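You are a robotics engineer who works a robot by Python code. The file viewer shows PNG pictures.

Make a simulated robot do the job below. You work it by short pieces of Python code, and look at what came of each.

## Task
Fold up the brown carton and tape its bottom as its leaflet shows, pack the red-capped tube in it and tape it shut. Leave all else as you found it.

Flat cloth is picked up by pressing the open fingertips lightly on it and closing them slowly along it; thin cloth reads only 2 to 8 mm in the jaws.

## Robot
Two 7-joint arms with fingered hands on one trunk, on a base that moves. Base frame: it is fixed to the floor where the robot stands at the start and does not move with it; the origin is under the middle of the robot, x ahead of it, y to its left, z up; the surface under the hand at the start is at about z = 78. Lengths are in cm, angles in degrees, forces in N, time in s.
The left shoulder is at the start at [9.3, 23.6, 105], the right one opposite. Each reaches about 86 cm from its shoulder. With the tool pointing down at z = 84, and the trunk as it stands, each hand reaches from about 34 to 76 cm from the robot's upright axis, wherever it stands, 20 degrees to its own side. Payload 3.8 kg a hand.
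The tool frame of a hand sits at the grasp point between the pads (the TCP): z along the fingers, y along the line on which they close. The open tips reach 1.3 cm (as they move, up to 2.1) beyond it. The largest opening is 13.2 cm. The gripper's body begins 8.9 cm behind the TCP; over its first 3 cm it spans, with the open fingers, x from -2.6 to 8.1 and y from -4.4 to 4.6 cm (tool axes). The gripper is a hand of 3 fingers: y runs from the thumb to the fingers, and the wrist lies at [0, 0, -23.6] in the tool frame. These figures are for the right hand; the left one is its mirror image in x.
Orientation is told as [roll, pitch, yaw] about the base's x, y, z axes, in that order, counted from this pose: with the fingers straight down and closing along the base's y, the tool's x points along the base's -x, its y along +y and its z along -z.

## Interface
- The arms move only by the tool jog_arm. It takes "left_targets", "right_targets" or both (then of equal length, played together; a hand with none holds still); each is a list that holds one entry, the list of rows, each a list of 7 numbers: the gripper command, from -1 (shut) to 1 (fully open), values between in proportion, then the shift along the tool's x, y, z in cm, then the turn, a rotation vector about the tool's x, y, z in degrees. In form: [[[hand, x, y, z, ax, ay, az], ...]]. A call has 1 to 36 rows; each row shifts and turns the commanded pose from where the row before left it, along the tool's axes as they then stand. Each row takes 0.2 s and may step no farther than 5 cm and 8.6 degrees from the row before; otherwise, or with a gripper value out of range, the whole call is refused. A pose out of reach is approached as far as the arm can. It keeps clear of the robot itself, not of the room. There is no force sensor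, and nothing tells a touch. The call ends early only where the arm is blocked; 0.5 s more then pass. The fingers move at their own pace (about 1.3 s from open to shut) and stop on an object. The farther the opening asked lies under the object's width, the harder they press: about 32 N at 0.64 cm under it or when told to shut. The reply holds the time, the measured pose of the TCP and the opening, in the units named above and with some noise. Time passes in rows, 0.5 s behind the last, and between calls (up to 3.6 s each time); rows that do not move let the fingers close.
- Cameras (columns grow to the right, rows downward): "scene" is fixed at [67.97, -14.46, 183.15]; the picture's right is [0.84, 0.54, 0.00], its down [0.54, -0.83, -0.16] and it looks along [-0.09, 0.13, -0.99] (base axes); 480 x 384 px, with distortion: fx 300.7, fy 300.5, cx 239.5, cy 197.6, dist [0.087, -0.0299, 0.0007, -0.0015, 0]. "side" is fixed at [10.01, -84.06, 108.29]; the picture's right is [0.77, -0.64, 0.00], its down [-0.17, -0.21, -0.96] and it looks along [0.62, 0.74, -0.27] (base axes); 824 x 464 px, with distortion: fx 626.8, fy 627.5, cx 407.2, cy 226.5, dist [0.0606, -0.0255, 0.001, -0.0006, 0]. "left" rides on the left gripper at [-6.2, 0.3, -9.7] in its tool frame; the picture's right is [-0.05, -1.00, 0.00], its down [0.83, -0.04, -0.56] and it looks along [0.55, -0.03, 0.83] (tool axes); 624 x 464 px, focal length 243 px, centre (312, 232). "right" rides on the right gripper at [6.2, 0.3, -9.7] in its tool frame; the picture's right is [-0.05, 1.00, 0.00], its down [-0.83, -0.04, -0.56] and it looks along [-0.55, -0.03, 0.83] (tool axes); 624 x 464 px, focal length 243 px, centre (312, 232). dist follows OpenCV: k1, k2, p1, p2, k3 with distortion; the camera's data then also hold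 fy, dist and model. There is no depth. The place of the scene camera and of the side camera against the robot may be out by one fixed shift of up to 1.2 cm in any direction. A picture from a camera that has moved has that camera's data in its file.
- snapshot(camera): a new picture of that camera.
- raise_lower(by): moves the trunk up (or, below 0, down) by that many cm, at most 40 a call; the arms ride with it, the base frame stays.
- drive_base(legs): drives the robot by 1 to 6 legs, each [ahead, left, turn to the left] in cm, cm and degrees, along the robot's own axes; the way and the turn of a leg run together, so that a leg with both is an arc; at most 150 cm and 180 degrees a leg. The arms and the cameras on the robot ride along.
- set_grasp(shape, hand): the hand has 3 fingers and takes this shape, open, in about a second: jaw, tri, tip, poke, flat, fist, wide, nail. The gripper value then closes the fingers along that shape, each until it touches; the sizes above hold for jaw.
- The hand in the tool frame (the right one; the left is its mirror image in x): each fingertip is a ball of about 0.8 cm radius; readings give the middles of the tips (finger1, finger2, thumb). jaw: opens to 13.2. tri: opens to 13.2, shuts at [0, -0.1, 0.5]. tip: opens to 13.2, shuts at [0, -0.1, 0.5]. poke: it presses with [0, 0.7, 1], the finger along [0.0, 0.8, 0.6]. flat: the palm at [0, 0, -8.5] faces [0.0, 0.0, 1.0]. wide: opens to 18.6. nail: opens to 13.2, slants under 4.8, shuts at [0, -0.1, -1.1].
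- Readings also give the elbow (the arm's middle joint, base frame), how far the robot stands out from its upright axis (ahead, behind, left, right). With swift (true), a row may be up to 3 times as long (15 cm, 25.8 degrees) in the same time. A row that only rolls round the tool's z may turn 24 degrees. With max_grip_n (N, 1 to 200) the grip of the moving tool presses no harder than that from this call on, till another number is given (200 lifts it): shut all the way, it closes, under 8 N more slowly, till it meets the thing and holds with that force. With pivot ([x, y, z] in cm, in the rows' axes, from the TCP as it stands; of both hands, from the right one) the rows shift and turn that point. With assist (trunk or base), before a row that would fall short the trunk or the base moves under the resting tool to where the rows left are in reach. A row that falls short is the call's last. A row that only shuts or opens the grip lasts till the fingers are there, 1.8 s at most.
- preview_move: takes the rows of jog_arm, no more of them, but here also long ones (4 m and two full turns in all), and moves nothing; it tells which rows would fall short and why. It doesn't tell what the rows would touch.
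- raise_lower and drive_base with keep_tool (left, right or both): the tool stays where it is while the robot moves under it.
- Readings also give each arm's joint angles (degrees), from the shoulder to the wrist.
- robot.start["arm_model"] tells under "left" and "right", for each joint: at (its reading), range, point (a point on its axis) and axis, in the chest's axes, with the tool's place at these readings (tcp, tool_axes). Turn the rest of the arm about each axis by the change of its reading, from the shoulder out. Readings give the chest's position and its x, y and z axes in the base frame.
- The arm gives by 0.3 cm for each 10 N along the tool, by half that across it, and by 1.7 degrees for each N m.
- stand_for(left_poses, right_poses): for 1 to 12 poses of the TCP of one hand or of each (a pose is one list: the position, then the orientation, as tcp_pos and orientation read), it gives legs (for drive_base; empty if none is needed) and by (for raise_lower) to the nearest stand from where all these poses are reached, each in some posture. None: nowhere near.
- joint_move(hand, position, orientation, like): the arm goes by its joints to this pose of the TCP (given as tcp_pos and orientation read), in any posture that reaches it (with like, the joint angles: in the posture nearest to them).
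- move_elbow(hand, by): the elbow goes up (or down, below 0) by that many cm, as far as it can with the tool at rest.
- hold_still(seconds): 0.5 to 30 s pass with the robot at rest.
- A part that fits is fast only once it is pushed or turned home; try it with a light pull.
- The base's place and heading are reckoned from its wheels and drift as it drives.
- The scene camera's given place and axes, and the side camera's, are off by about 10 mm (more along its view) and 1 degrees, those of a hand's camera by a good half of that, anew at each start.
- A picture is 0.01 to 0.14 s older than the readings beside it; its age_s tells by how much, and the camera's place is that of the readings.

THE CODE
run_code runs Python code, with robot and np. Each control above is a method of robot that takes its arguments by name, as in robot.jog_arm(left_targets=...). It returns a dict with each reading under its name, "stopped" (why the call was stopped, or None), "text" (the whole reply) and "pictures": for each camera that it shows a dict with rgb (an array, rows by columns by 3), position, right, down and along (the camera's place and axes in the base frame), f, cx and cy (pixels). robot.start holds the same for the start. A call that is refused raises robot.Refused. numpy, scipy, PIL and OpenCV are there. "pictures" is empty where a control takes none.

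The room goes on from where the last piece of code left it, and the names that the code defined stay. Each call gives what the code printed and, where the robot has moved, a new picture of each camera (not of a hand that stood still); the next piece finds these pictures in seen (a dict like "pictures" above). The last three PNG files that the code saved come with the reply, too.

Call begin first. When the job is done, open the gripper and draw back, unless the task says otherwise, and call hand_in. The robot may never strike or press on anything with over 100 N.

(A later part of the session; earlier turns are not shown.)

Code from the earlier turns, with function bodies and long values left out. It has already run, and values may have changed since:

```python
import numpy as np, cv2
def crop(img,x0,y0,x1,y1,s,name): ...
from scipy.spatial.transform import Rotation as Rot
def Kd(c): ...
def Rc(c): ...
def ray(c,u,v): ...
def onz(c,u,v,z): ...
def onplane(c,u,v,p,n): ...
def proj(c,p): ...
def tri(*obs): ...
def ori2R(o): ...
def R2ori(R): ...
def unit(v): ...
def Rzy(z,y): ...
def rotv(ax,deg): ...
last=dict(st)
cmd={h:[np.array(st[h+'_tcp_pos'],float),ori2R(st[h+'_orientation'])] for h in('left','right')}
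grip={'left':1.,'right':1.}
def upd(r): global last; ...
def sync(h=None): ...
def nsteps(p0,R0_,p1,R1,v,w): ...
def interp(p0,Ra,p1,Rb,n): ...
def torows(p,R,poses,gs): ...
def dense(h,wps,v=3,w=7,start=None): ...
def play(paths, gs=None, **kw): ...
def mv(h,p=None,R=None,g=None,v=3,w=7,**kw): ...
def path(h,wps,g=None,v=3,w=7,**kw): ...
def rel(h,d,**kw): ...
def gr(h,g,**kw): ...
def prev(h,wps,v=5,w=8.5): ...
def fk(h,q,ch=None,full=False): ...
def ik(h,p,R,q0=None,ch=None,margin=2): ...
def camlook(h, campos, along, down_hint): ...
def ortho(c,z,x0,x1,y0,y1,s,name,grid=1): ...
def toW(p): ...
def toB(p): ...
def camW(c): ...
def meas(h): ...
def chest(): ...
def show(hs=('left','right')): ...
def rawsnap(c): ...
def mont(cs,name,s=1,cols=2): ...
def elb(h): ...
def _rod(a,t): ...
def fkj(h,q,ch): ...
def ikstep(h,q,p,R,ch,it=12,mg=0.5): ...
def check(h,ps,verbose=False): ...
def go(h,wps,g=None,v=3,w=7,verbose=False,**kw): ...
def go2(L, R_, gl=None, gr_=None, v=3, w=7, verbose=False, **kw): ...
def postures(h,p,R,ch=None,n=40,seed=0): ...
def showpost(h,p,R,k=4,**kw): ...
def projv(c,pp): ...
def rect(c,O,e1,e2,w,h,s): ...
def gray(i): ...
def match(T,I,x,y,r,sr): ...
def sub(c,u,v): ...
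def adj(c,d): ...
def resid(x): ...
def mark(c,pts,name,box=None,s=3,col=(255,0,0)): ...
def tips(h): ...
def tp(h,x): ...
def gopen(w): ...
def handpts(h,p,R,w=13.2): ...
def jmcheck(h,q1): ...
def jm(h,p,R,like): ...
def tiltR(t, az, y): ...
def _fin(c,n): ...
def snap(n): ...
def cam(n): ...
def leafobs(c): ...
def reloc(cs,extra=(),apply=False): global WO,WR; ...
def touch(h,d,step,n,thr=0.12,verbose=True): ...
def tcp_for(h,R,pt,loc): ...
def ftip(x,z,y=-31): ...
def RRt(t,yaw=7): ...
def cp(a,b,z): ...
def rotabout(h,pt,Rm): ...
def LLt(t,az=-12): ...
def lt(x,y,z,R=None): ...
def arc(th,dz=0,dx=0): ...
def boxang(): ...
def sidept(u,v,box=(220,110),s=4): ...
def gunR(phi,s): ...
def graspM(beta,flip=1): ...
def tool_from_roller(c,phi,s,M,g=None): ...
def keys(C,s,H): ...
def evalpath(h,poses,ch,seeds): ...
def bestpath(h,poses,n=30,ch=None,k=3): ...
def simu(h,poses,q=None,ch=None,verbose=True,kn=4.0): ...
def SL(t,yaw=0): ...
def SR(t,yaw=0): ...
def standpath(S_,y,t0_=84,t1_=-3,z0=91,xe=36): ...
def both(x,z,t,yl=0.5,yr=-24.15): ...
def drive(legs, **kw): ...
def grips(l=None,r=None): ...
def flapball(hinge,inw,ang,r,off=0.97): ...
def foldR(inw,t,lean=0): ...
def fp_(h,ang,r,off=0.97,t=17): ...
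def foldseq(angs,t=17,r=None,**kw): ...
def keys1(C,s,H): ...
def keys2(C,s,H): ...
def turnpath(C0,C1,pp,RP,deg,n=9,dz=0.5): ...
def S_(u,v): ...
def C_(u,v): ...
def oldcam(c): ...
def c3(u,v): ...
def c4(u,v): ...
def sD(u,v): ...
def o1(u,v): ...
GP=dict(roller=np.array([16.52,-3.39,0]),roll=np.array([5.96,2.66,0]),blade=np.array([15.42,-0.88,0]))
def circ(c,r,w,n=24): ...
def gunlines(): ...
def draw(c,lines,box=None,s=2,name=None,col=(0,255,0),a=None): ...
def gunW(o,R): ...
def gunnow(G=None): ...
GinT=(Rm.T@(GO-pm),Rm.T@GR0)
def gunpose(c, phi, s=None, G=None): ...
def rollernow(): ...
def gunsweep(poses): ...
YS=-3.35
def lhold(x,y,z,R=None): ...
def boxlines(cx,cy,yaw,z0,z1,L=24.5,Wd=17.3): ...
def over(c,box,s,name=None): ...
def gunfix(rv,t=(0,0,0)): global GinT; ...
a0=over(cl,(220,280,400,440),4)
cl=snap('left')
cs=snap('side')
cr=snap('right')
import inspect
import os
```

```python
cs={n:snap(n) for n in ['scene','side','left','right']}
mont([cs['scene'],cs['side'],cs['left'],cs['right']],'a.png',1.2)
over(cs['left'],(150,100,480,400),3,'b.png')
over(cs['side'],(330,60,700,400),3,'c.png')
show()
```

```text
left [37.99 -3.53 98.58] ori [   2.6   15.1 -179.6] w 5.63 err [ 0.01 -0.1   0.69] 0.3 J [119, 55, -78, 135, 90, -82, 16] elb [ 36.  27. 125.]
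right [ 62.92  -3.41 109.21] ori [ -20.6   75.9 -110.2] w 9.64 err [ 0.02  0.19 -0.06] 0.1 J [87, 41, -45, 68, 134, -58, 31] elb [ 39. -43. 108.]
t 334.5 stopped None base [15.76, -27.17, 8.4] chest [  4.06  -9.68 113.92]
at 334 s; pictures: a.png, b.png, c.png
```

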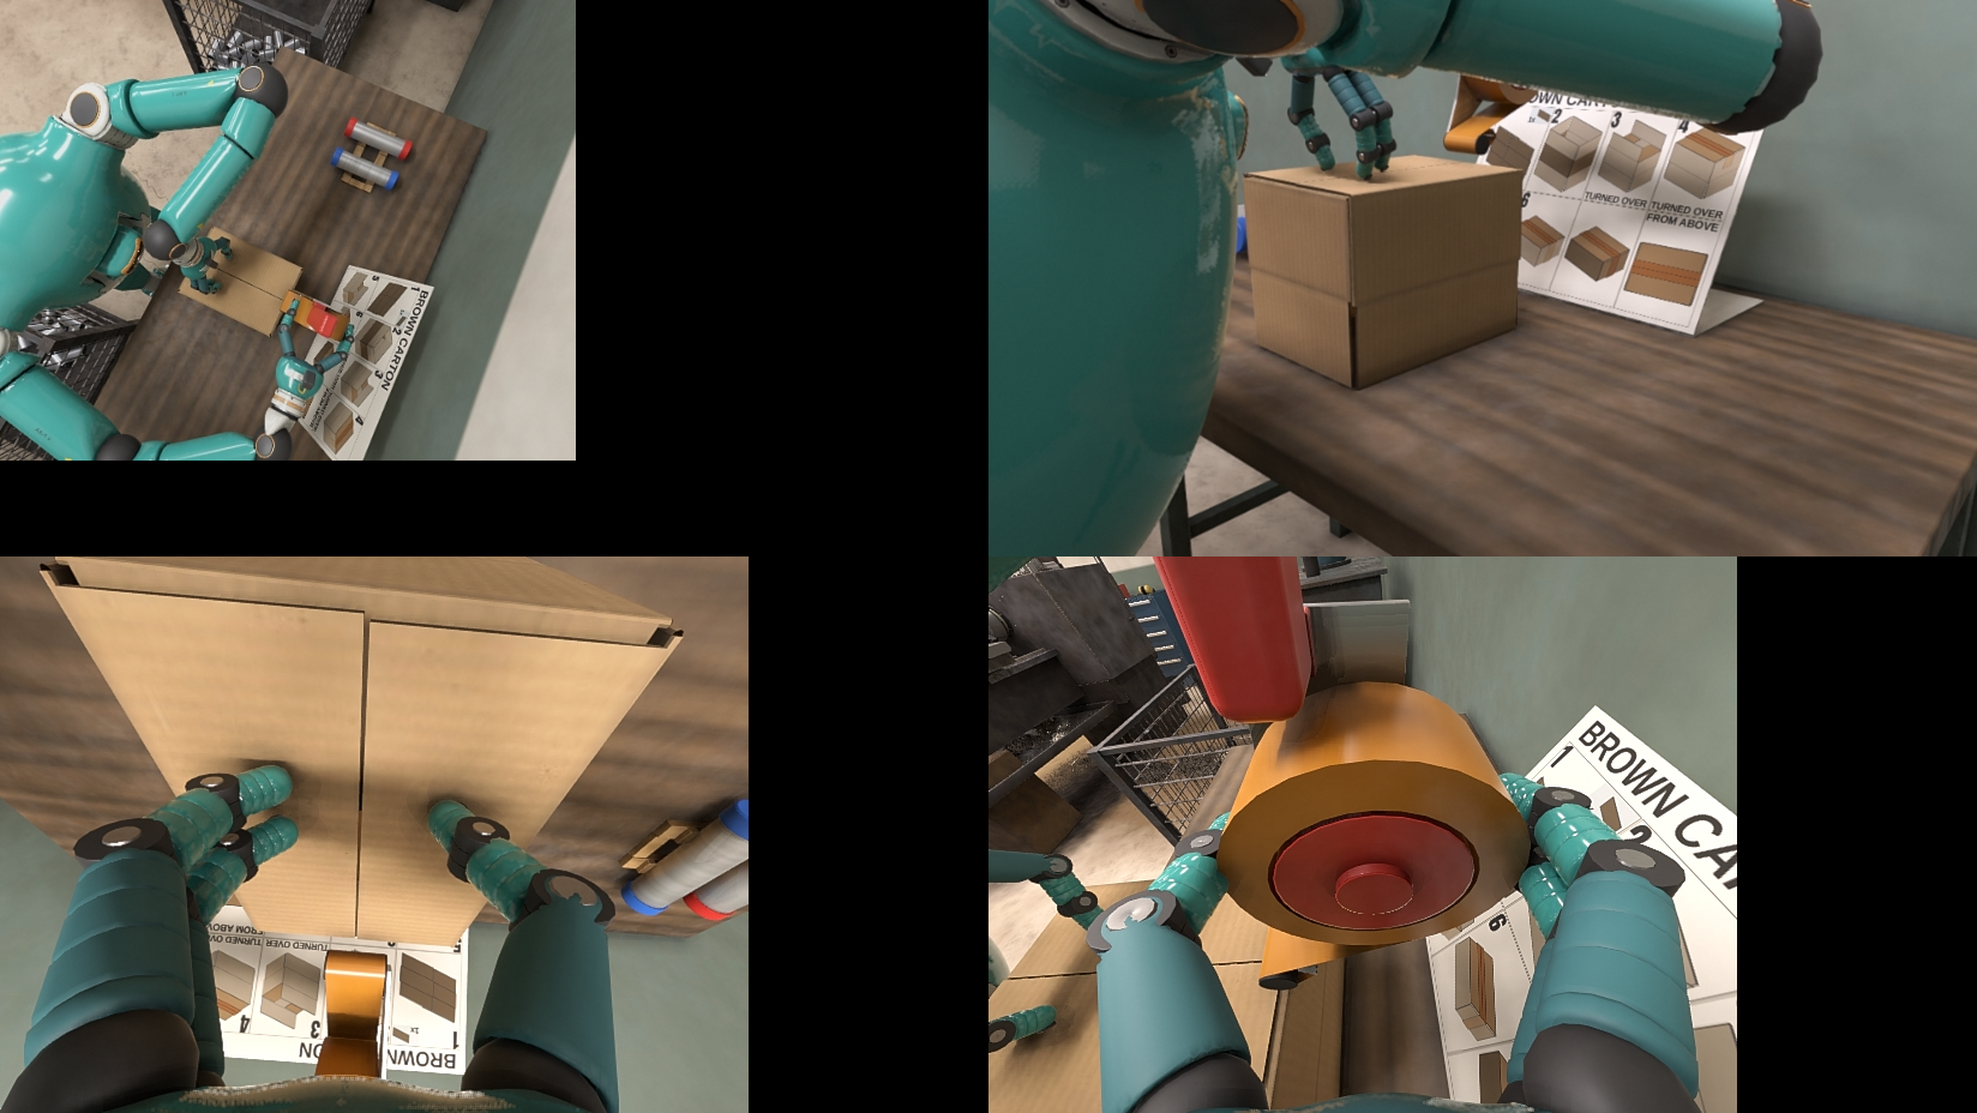

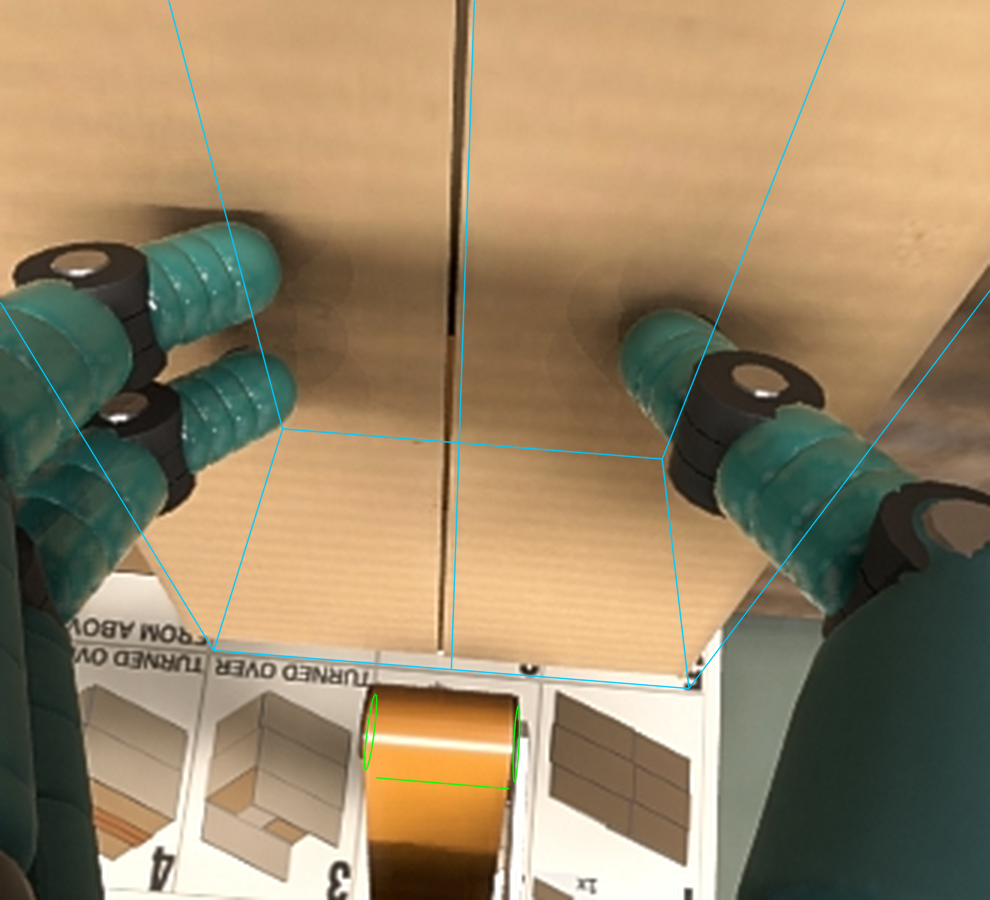

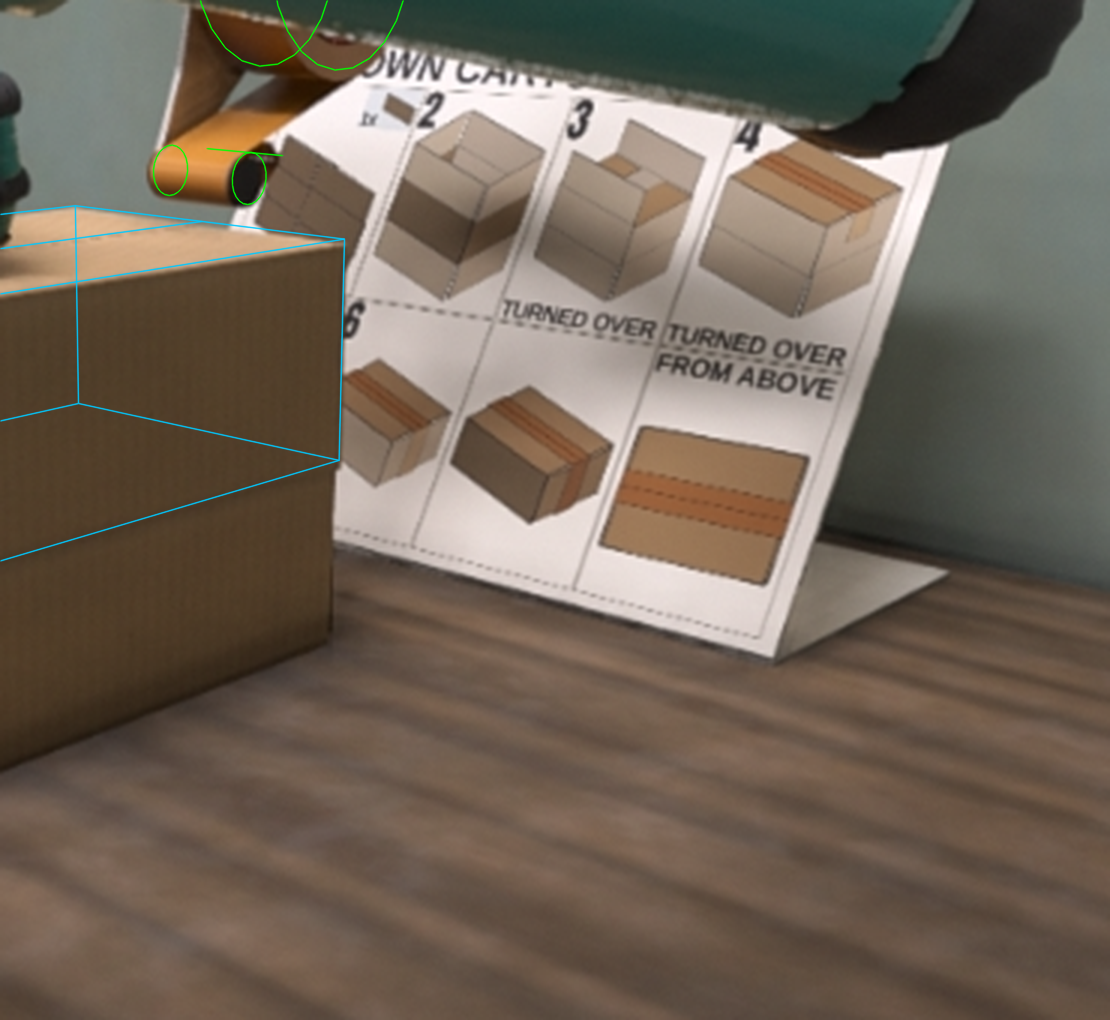

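```python
YG=-3.4
go('right',[gunpose([57.5,YG,99.2],275),gunpose([57.5,YG,91.0],275)],v=2,verbose=True)
show();print(rollernow())
cs={n:snap(n) for n in ['scene','side','left','right']}
over(cs['right'],(100,200,500,464),2.5,'b.png')
over(cs['scene'],(190,200,330,320),7,'c.png')
```

```text
sim right maxerr 0.00 min elbow z 105 min wrist z 106 end elbow [ 39. -41. 105.] qend [ 82.  35. -45.  59. 134. -60.  20.] margins [ 81.  58. 102.  57.  29.  55. 143.]
left [38.08 -3.53 98.35] ori [   2.7   15.3 -179.7] w 5.52 err [ 0.1  -0.1   0.46] 0.6 J [119, 55, -78, 135, 90, -82, 16] elb [ 36.  27. 125.]
right [ 64.22  -3.66 100.89] ori [ -20.7   75.9 -110.2] w 9.64 err [-0.18 -0.   -0.08] 0.1 J [82, 36, -45, 60, 134, -59, 20] elb [ 39. -41. 104.]
t 336.2 stopped None base [15.76, -27.17, 8.4] chest [  4.12  -9.71 113.8 ]
[57.3  -3.41 90.93]
at 336 s; pictures: scene, right, side, b.png, c.png
```

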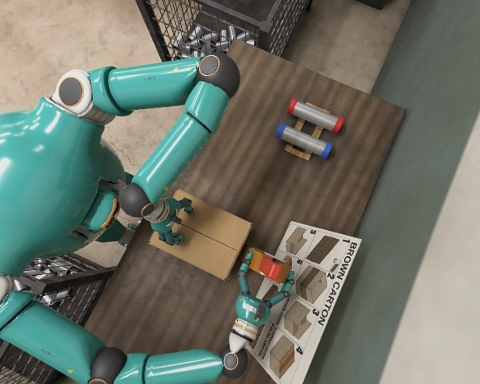

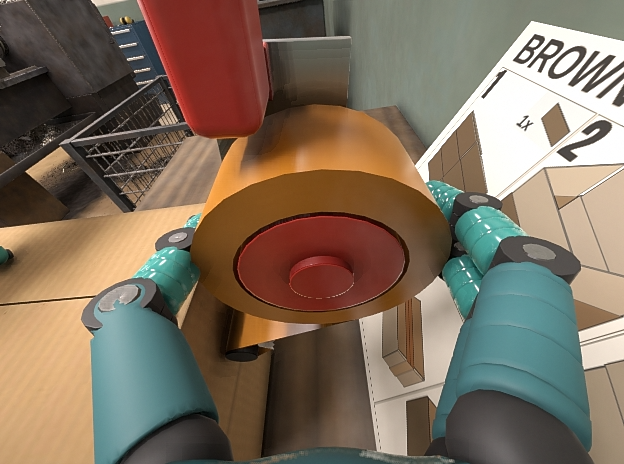

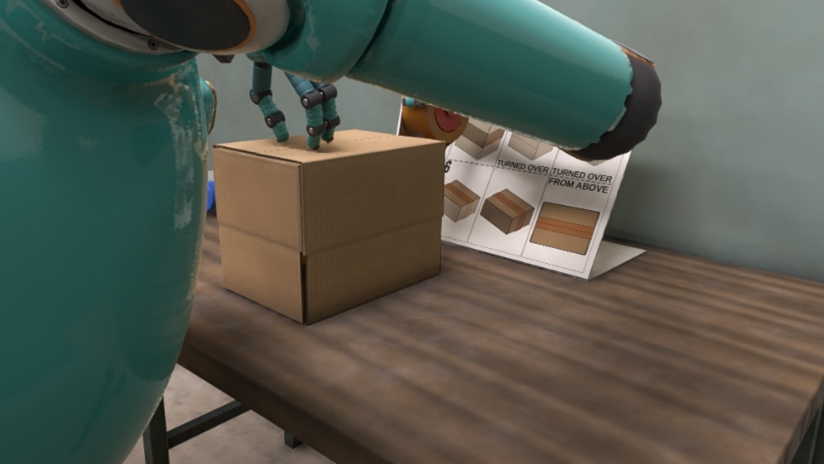

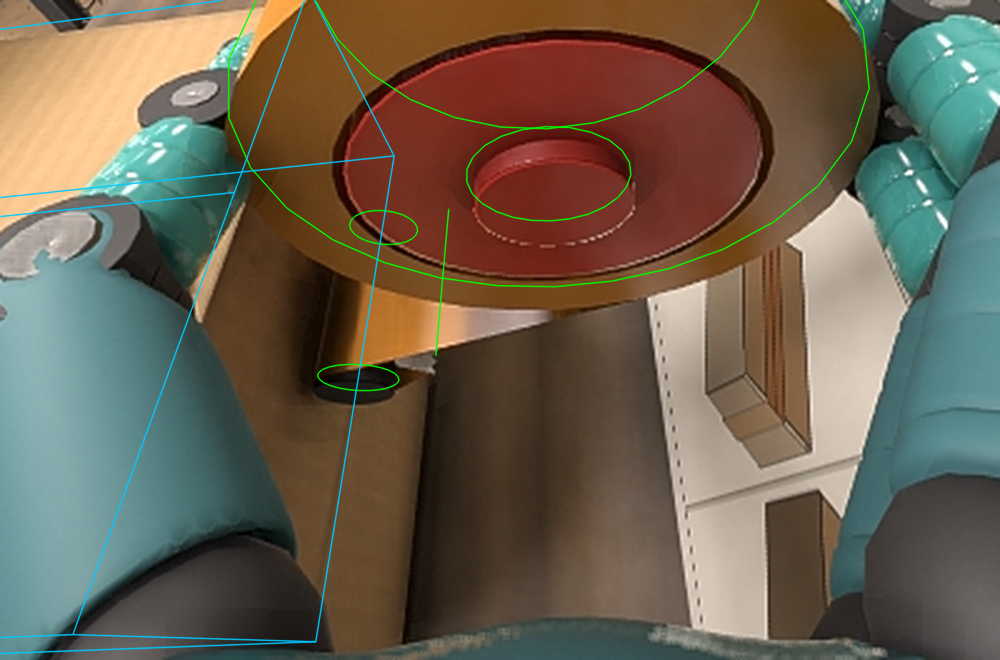

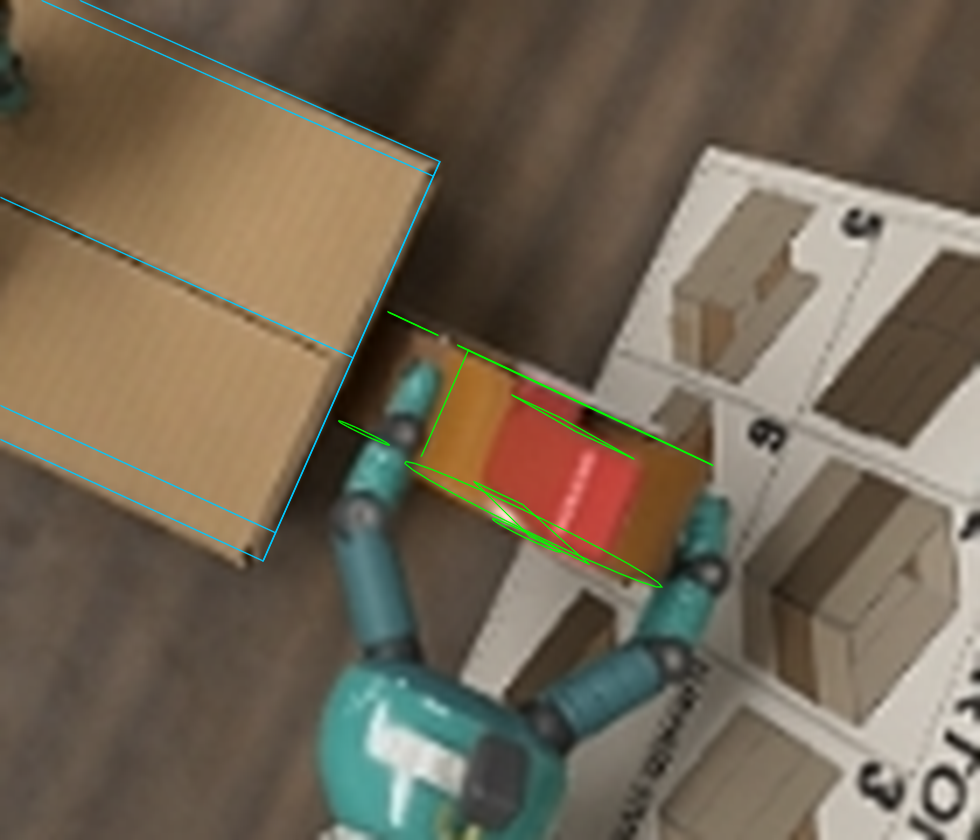

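```python
for x in [56.9,56.5,56.1]:
    go('right',[gunpose([x,YG,91.0],275)],v=1)
    p,R=meas('right');print(x,'roller',rollernow(),'err',p-cmd['right'][0],Rot.from_matrix(R@cmd['right'][1].T).as_rotvec(degrees=True).round(2),'L err',meas('left')[0]-cmd['left'][0])
cs={n:snap(n) for n in ['scene','left','right']}
over(cs['right'],(150,250,400,464),4,'b.png')
over(cs['scene'],(140,170,330,320),5,'c.png')
```

```text
56.9 roller [56.94 -3.41 90.81] err [-0.05  0.01 -0.13] [-0.12 -0.51 -0.06] L err [ 0.12 -0.11  0.41]
56.5 roller [56.87 -3.46 90.75] err [ 0.18 -0.06 -0.11] [-0.2  -1.11 -0.28] L err [ 0.11 -0.07  0.42]
56.1 roller [56.81 -3.46 90.84] err [ 0.42 -0.13  0.04] [-0.04 -1.67 -0.63] L err [ 0.07 -0.06  0.42]
at 338 s; pictures: scene, right, side, b.png, c.png
```

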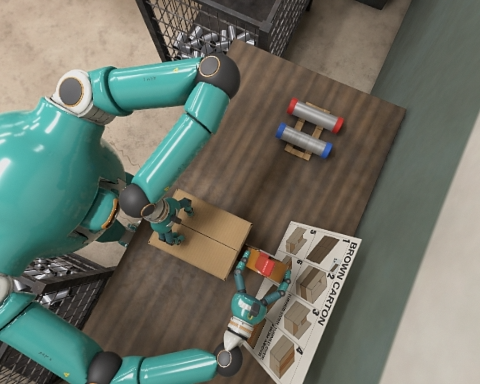

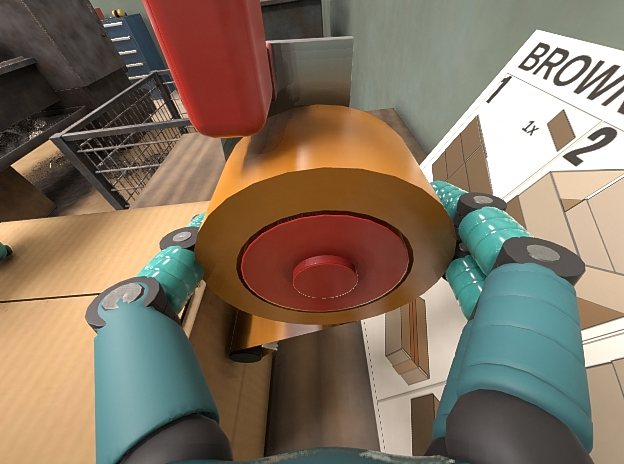

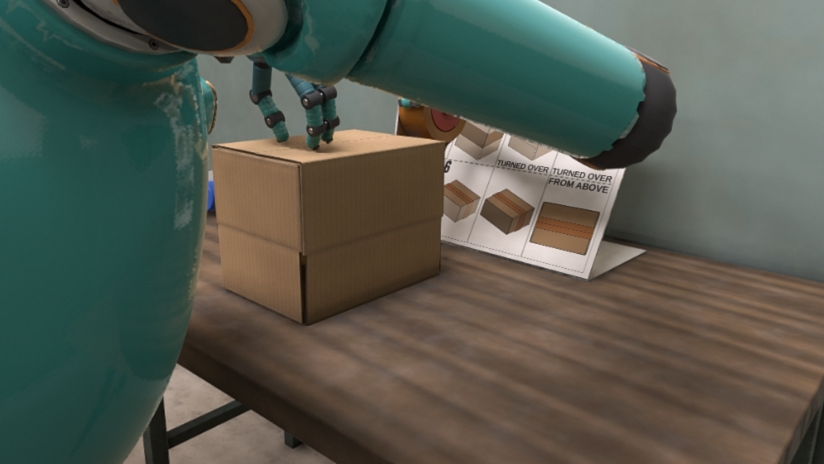

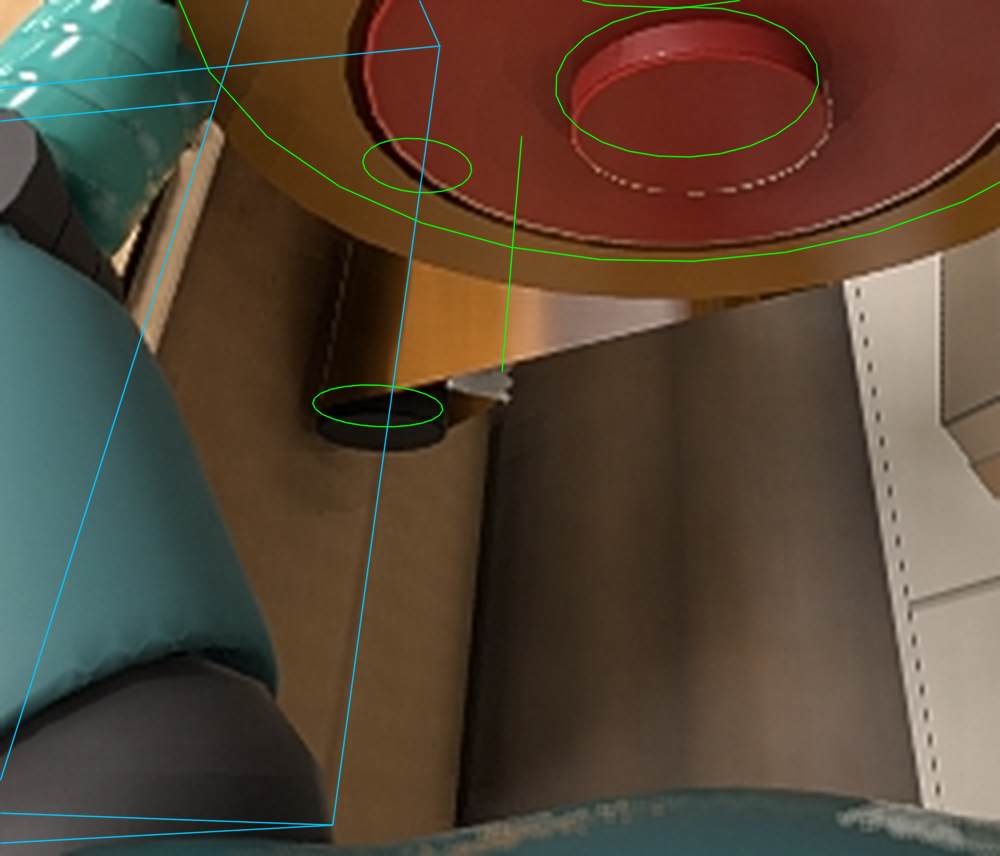

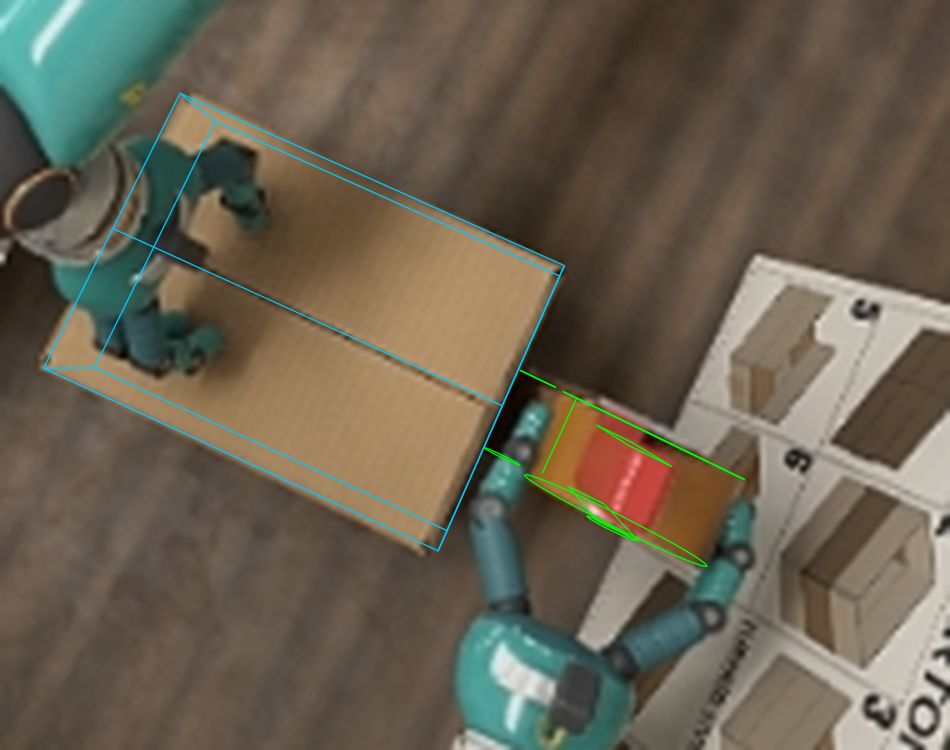

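```python
def st():
    p,R=meas('right');print('roller',rollernow(),'err',(p-cmd['right'][0]).round(2),Rot.from_matrix(R@cmd['right'][1].T).as_rotvec(degrees=True).round(2),'w',last['right_width'],'L err',(meas('left')[0]-cmd['left'][0]).round(2))
go('right',[gunpose([56.15,YG,95.7],275)],v=0.6);st()
cs={n:snap(n) for n in ['scene','left','right']}
mark(cs['right'],[],'b.png',(130,250,400,464),4)
over(cs['scene'],(140,170,330,320),5,'c.png')
```

```text
roller [56.59 -3.43 95.52] err [ 0.21 -0.03 -0.02] [-0.15 -1.33 -0.26] w 9.66 L err [-0.04 -0.23  0.53]
at 340 s; pictures: scene, right, side, b.png, c.png
```

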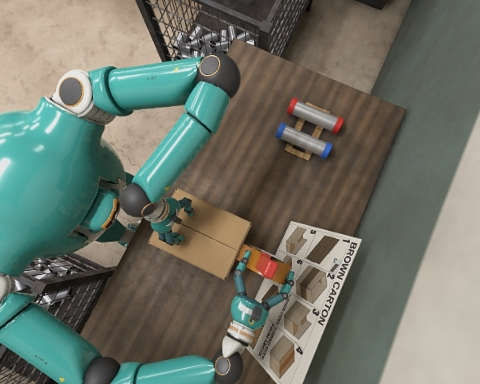

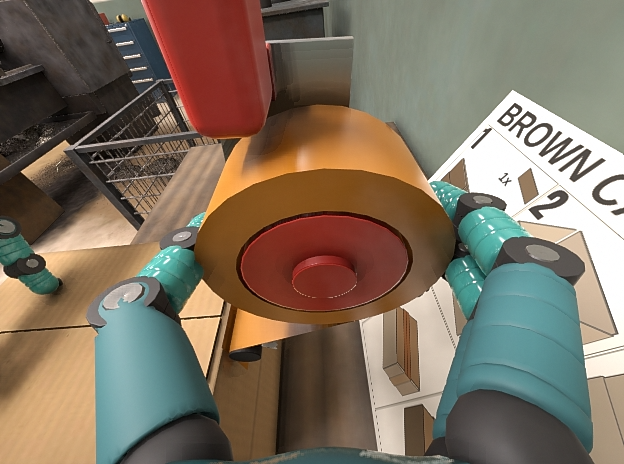

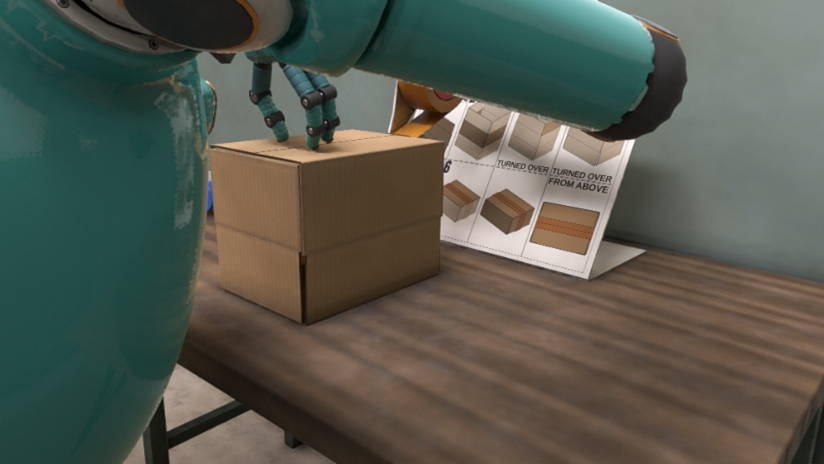

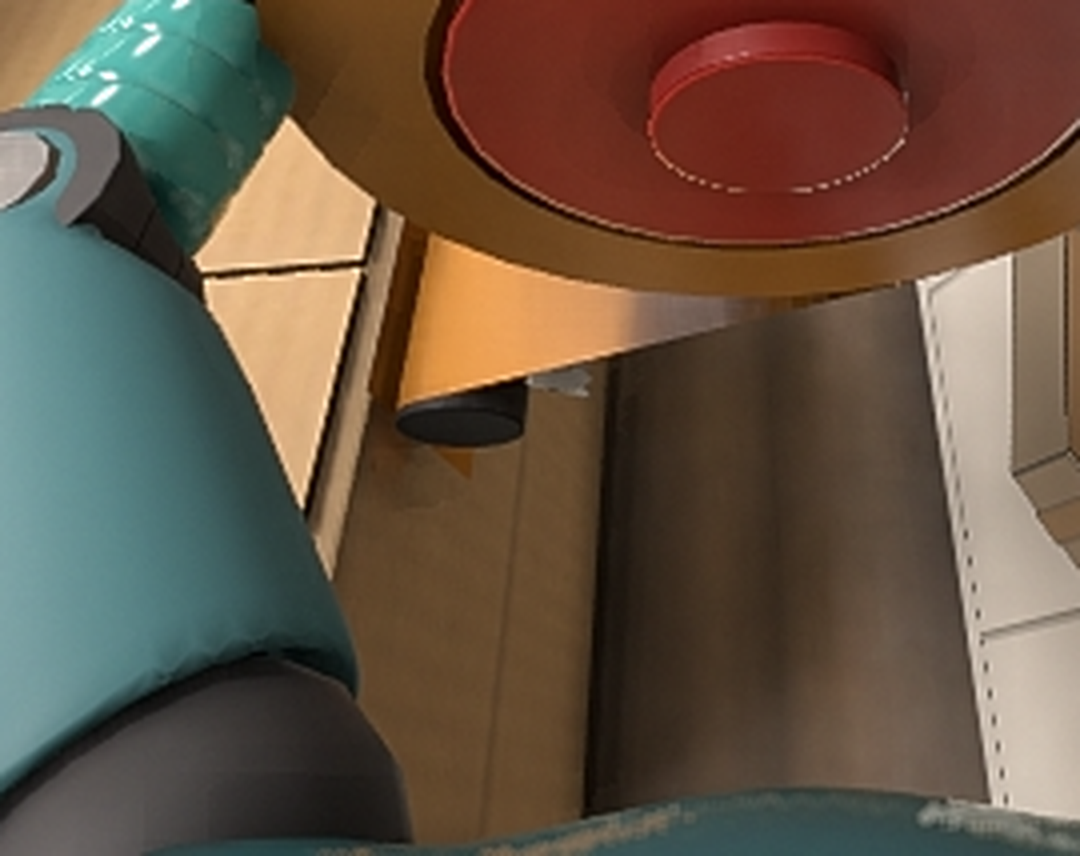

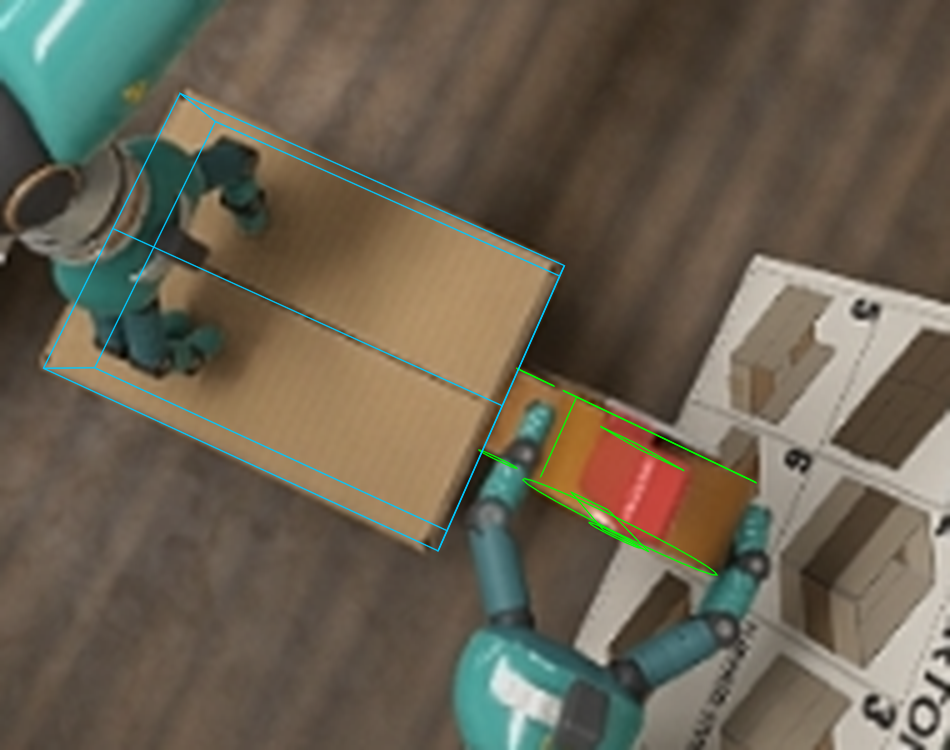

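```python
go('right',[gunpose([56.05,YG,96.5],275),gunpose([55.8,YG,97.1],274),gunpose([55.3,YG,97.6],273),gunpose([54.5,YG,97.75],272)],v=0.3);st()
go('right',[gunpose([51,YG,97.7],270)],v=0.6);st()
cs={n:snap(n) for n in ['scene','left','right','side']}
mark(cs['left'],[],'a.png',(180,230,430,464),4)
mark(cs['right'],[],'b.png',(130,250,400,464),4)
over(cs['scene'],(140,170,330,320),5,'c.png')
```

```text
roller [55.19 -3.25 98.14] err [0.39 0.   0.56] [ 0.39 -1.62 -0.69] w 9.65 L err [-0.08 -0.18  0.56]
roller [50.74 -3.1  98.3 ] err [-0.13  0.25  0.52] [ 0.21  0.7  -0.12] w 9.64 L err [-0.06 -0.03  0.66]
at 345 s; pictures: scene, right, side, a.png, b.png, c.png
```

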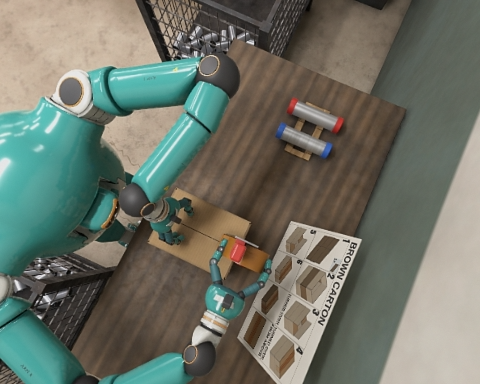

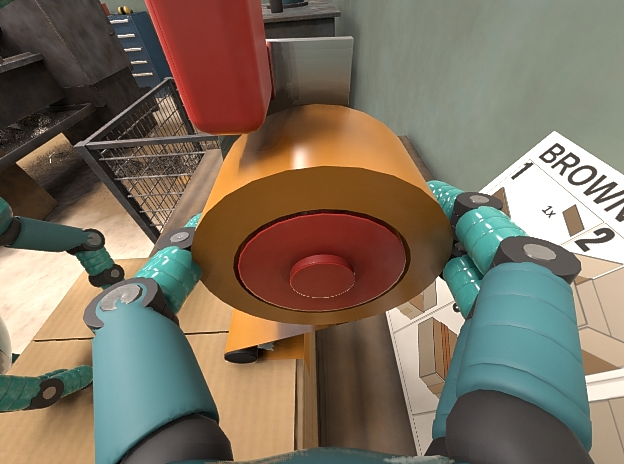

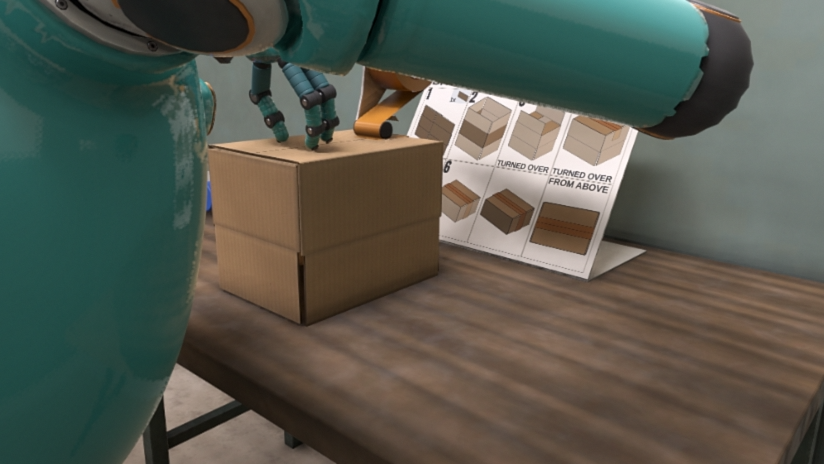

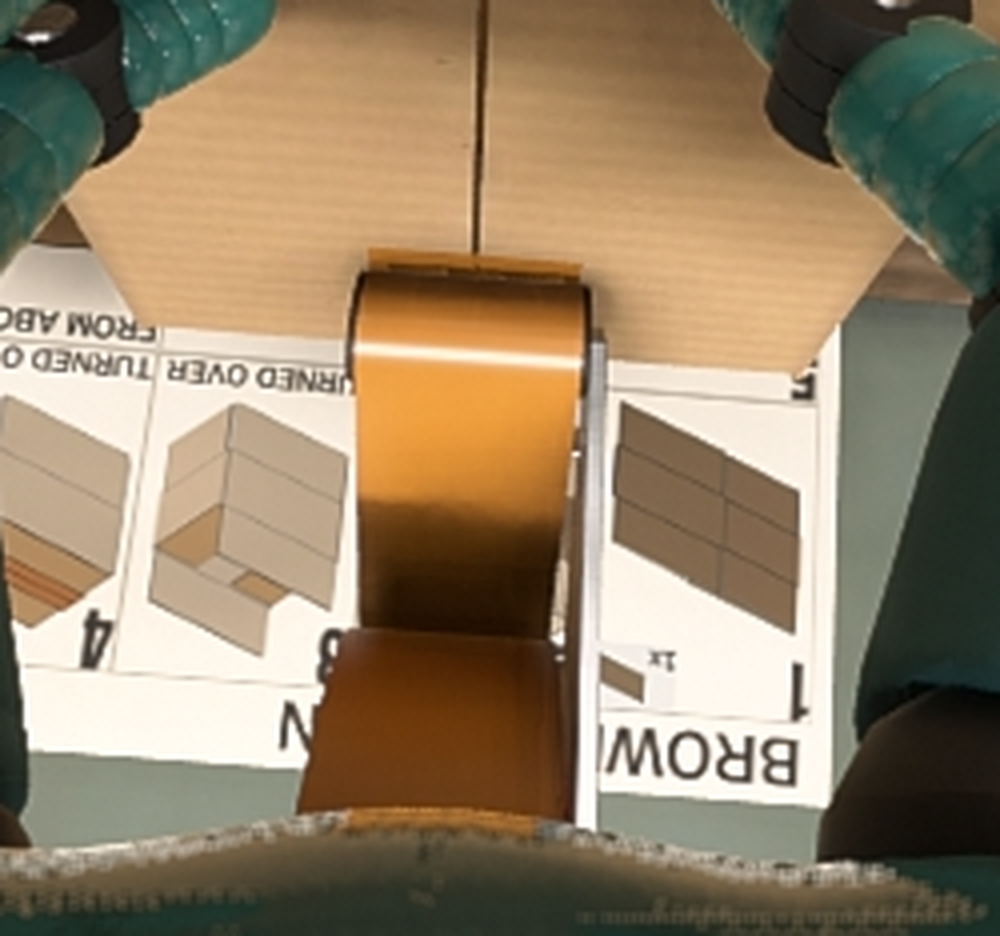

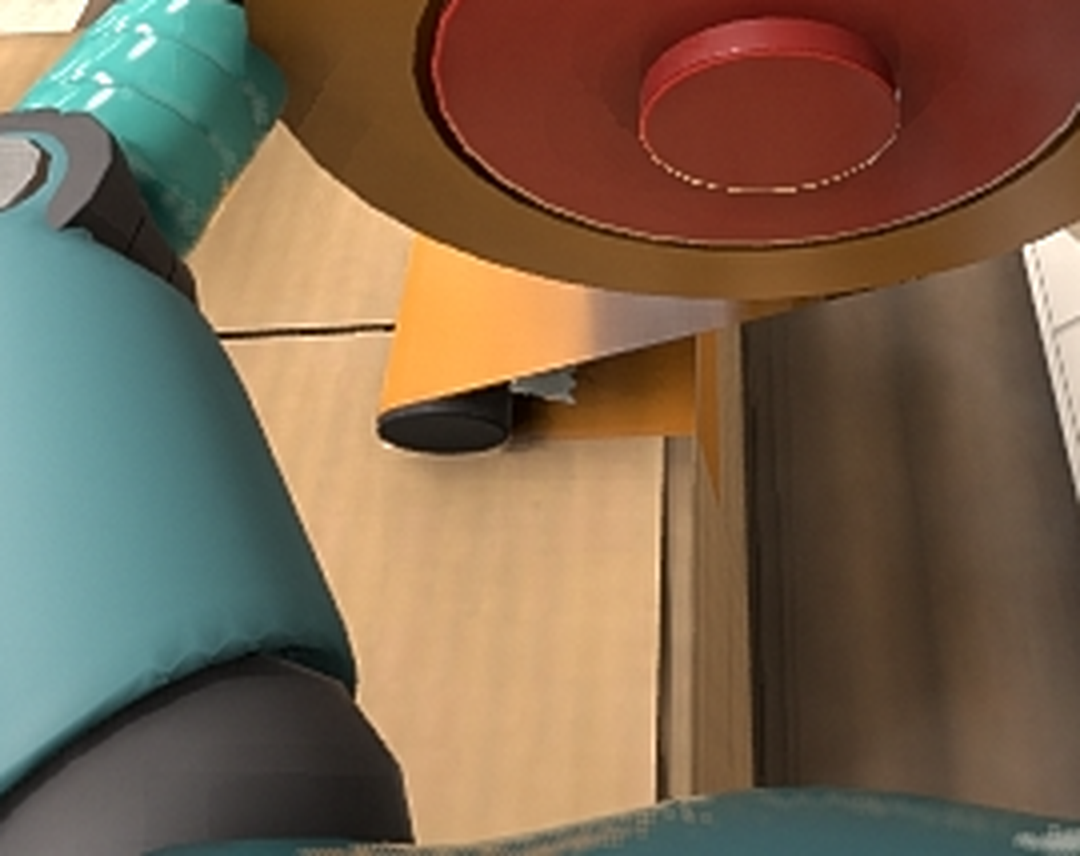

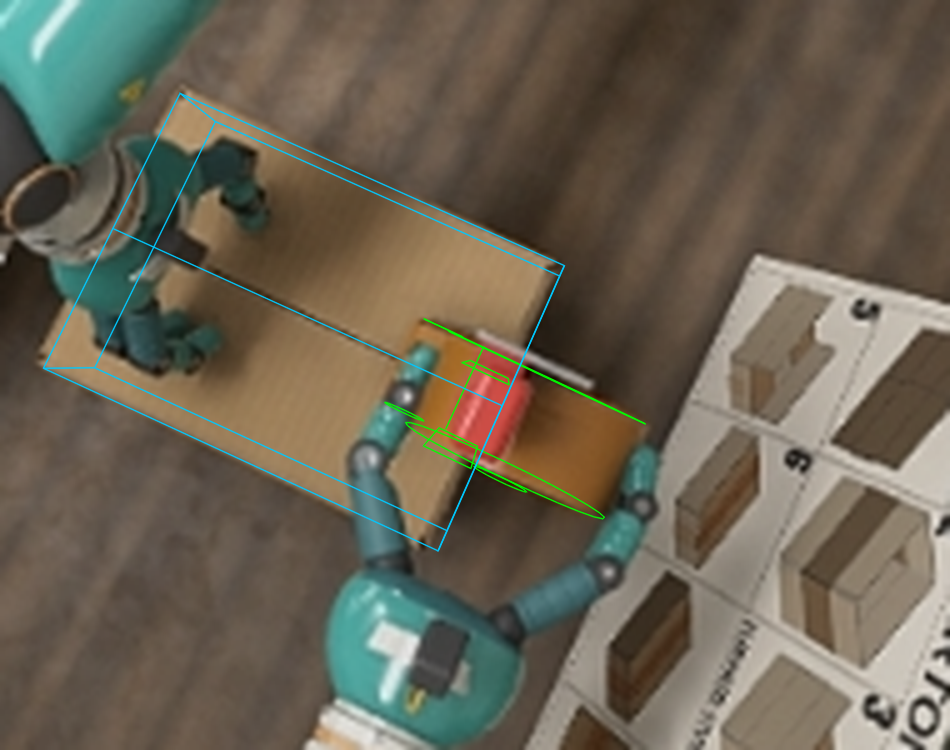

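```python
go('right',[gunpose([46,YG-0.1,97.75],269)],v=0.6,verbose=True);st()
cs={n:snap(n) for n in ['scene','left','right','side']}
mont([cs['left'],cs['right']],'a.png',1.5)
over(cs['side'],(180,30,480,340),3.5,'b.png')
show()
```

```text
sim right maxerr 0.01 min elbow z 107 min wrist z 114 end elbow [ 35. -51. 107.] qend [ 78.  54. -46. 103. 126. -39.  42.] margins [ 90.  72. 101.  41.  35.  69. 130.]
roller [45.77 -3.5  98.3 ] err [-0.09 -0.06  0.47] [ 0.21  0.75 -0.21] w 9.64 L err [-0.05 -0.01  0.66]
left [37.93 -3.44 98.55] ori [   2.4   15.4 -179.7] w 5.54 err [-0.05 -0.01  0.66] 0.5 J [119, 55, -78, 135, 90, -82, 16] elb [ 36.  27. 126.]
right [ 51.73  -3.82 108.86] ori [  1.8  77.  -88.6] w 9.64 err [-0.09 -0.06  0.47] 0.8 J [78, 54, -46, 103, 127, -38, 42] elb [ 36. -51. 108.]
t 347.5 stopped None base [15.76, -27.17, 8.4] chest [  4.03  -9.73 113.87]
at 348 s; pictures: scene, right, side, a.png, b.png
```

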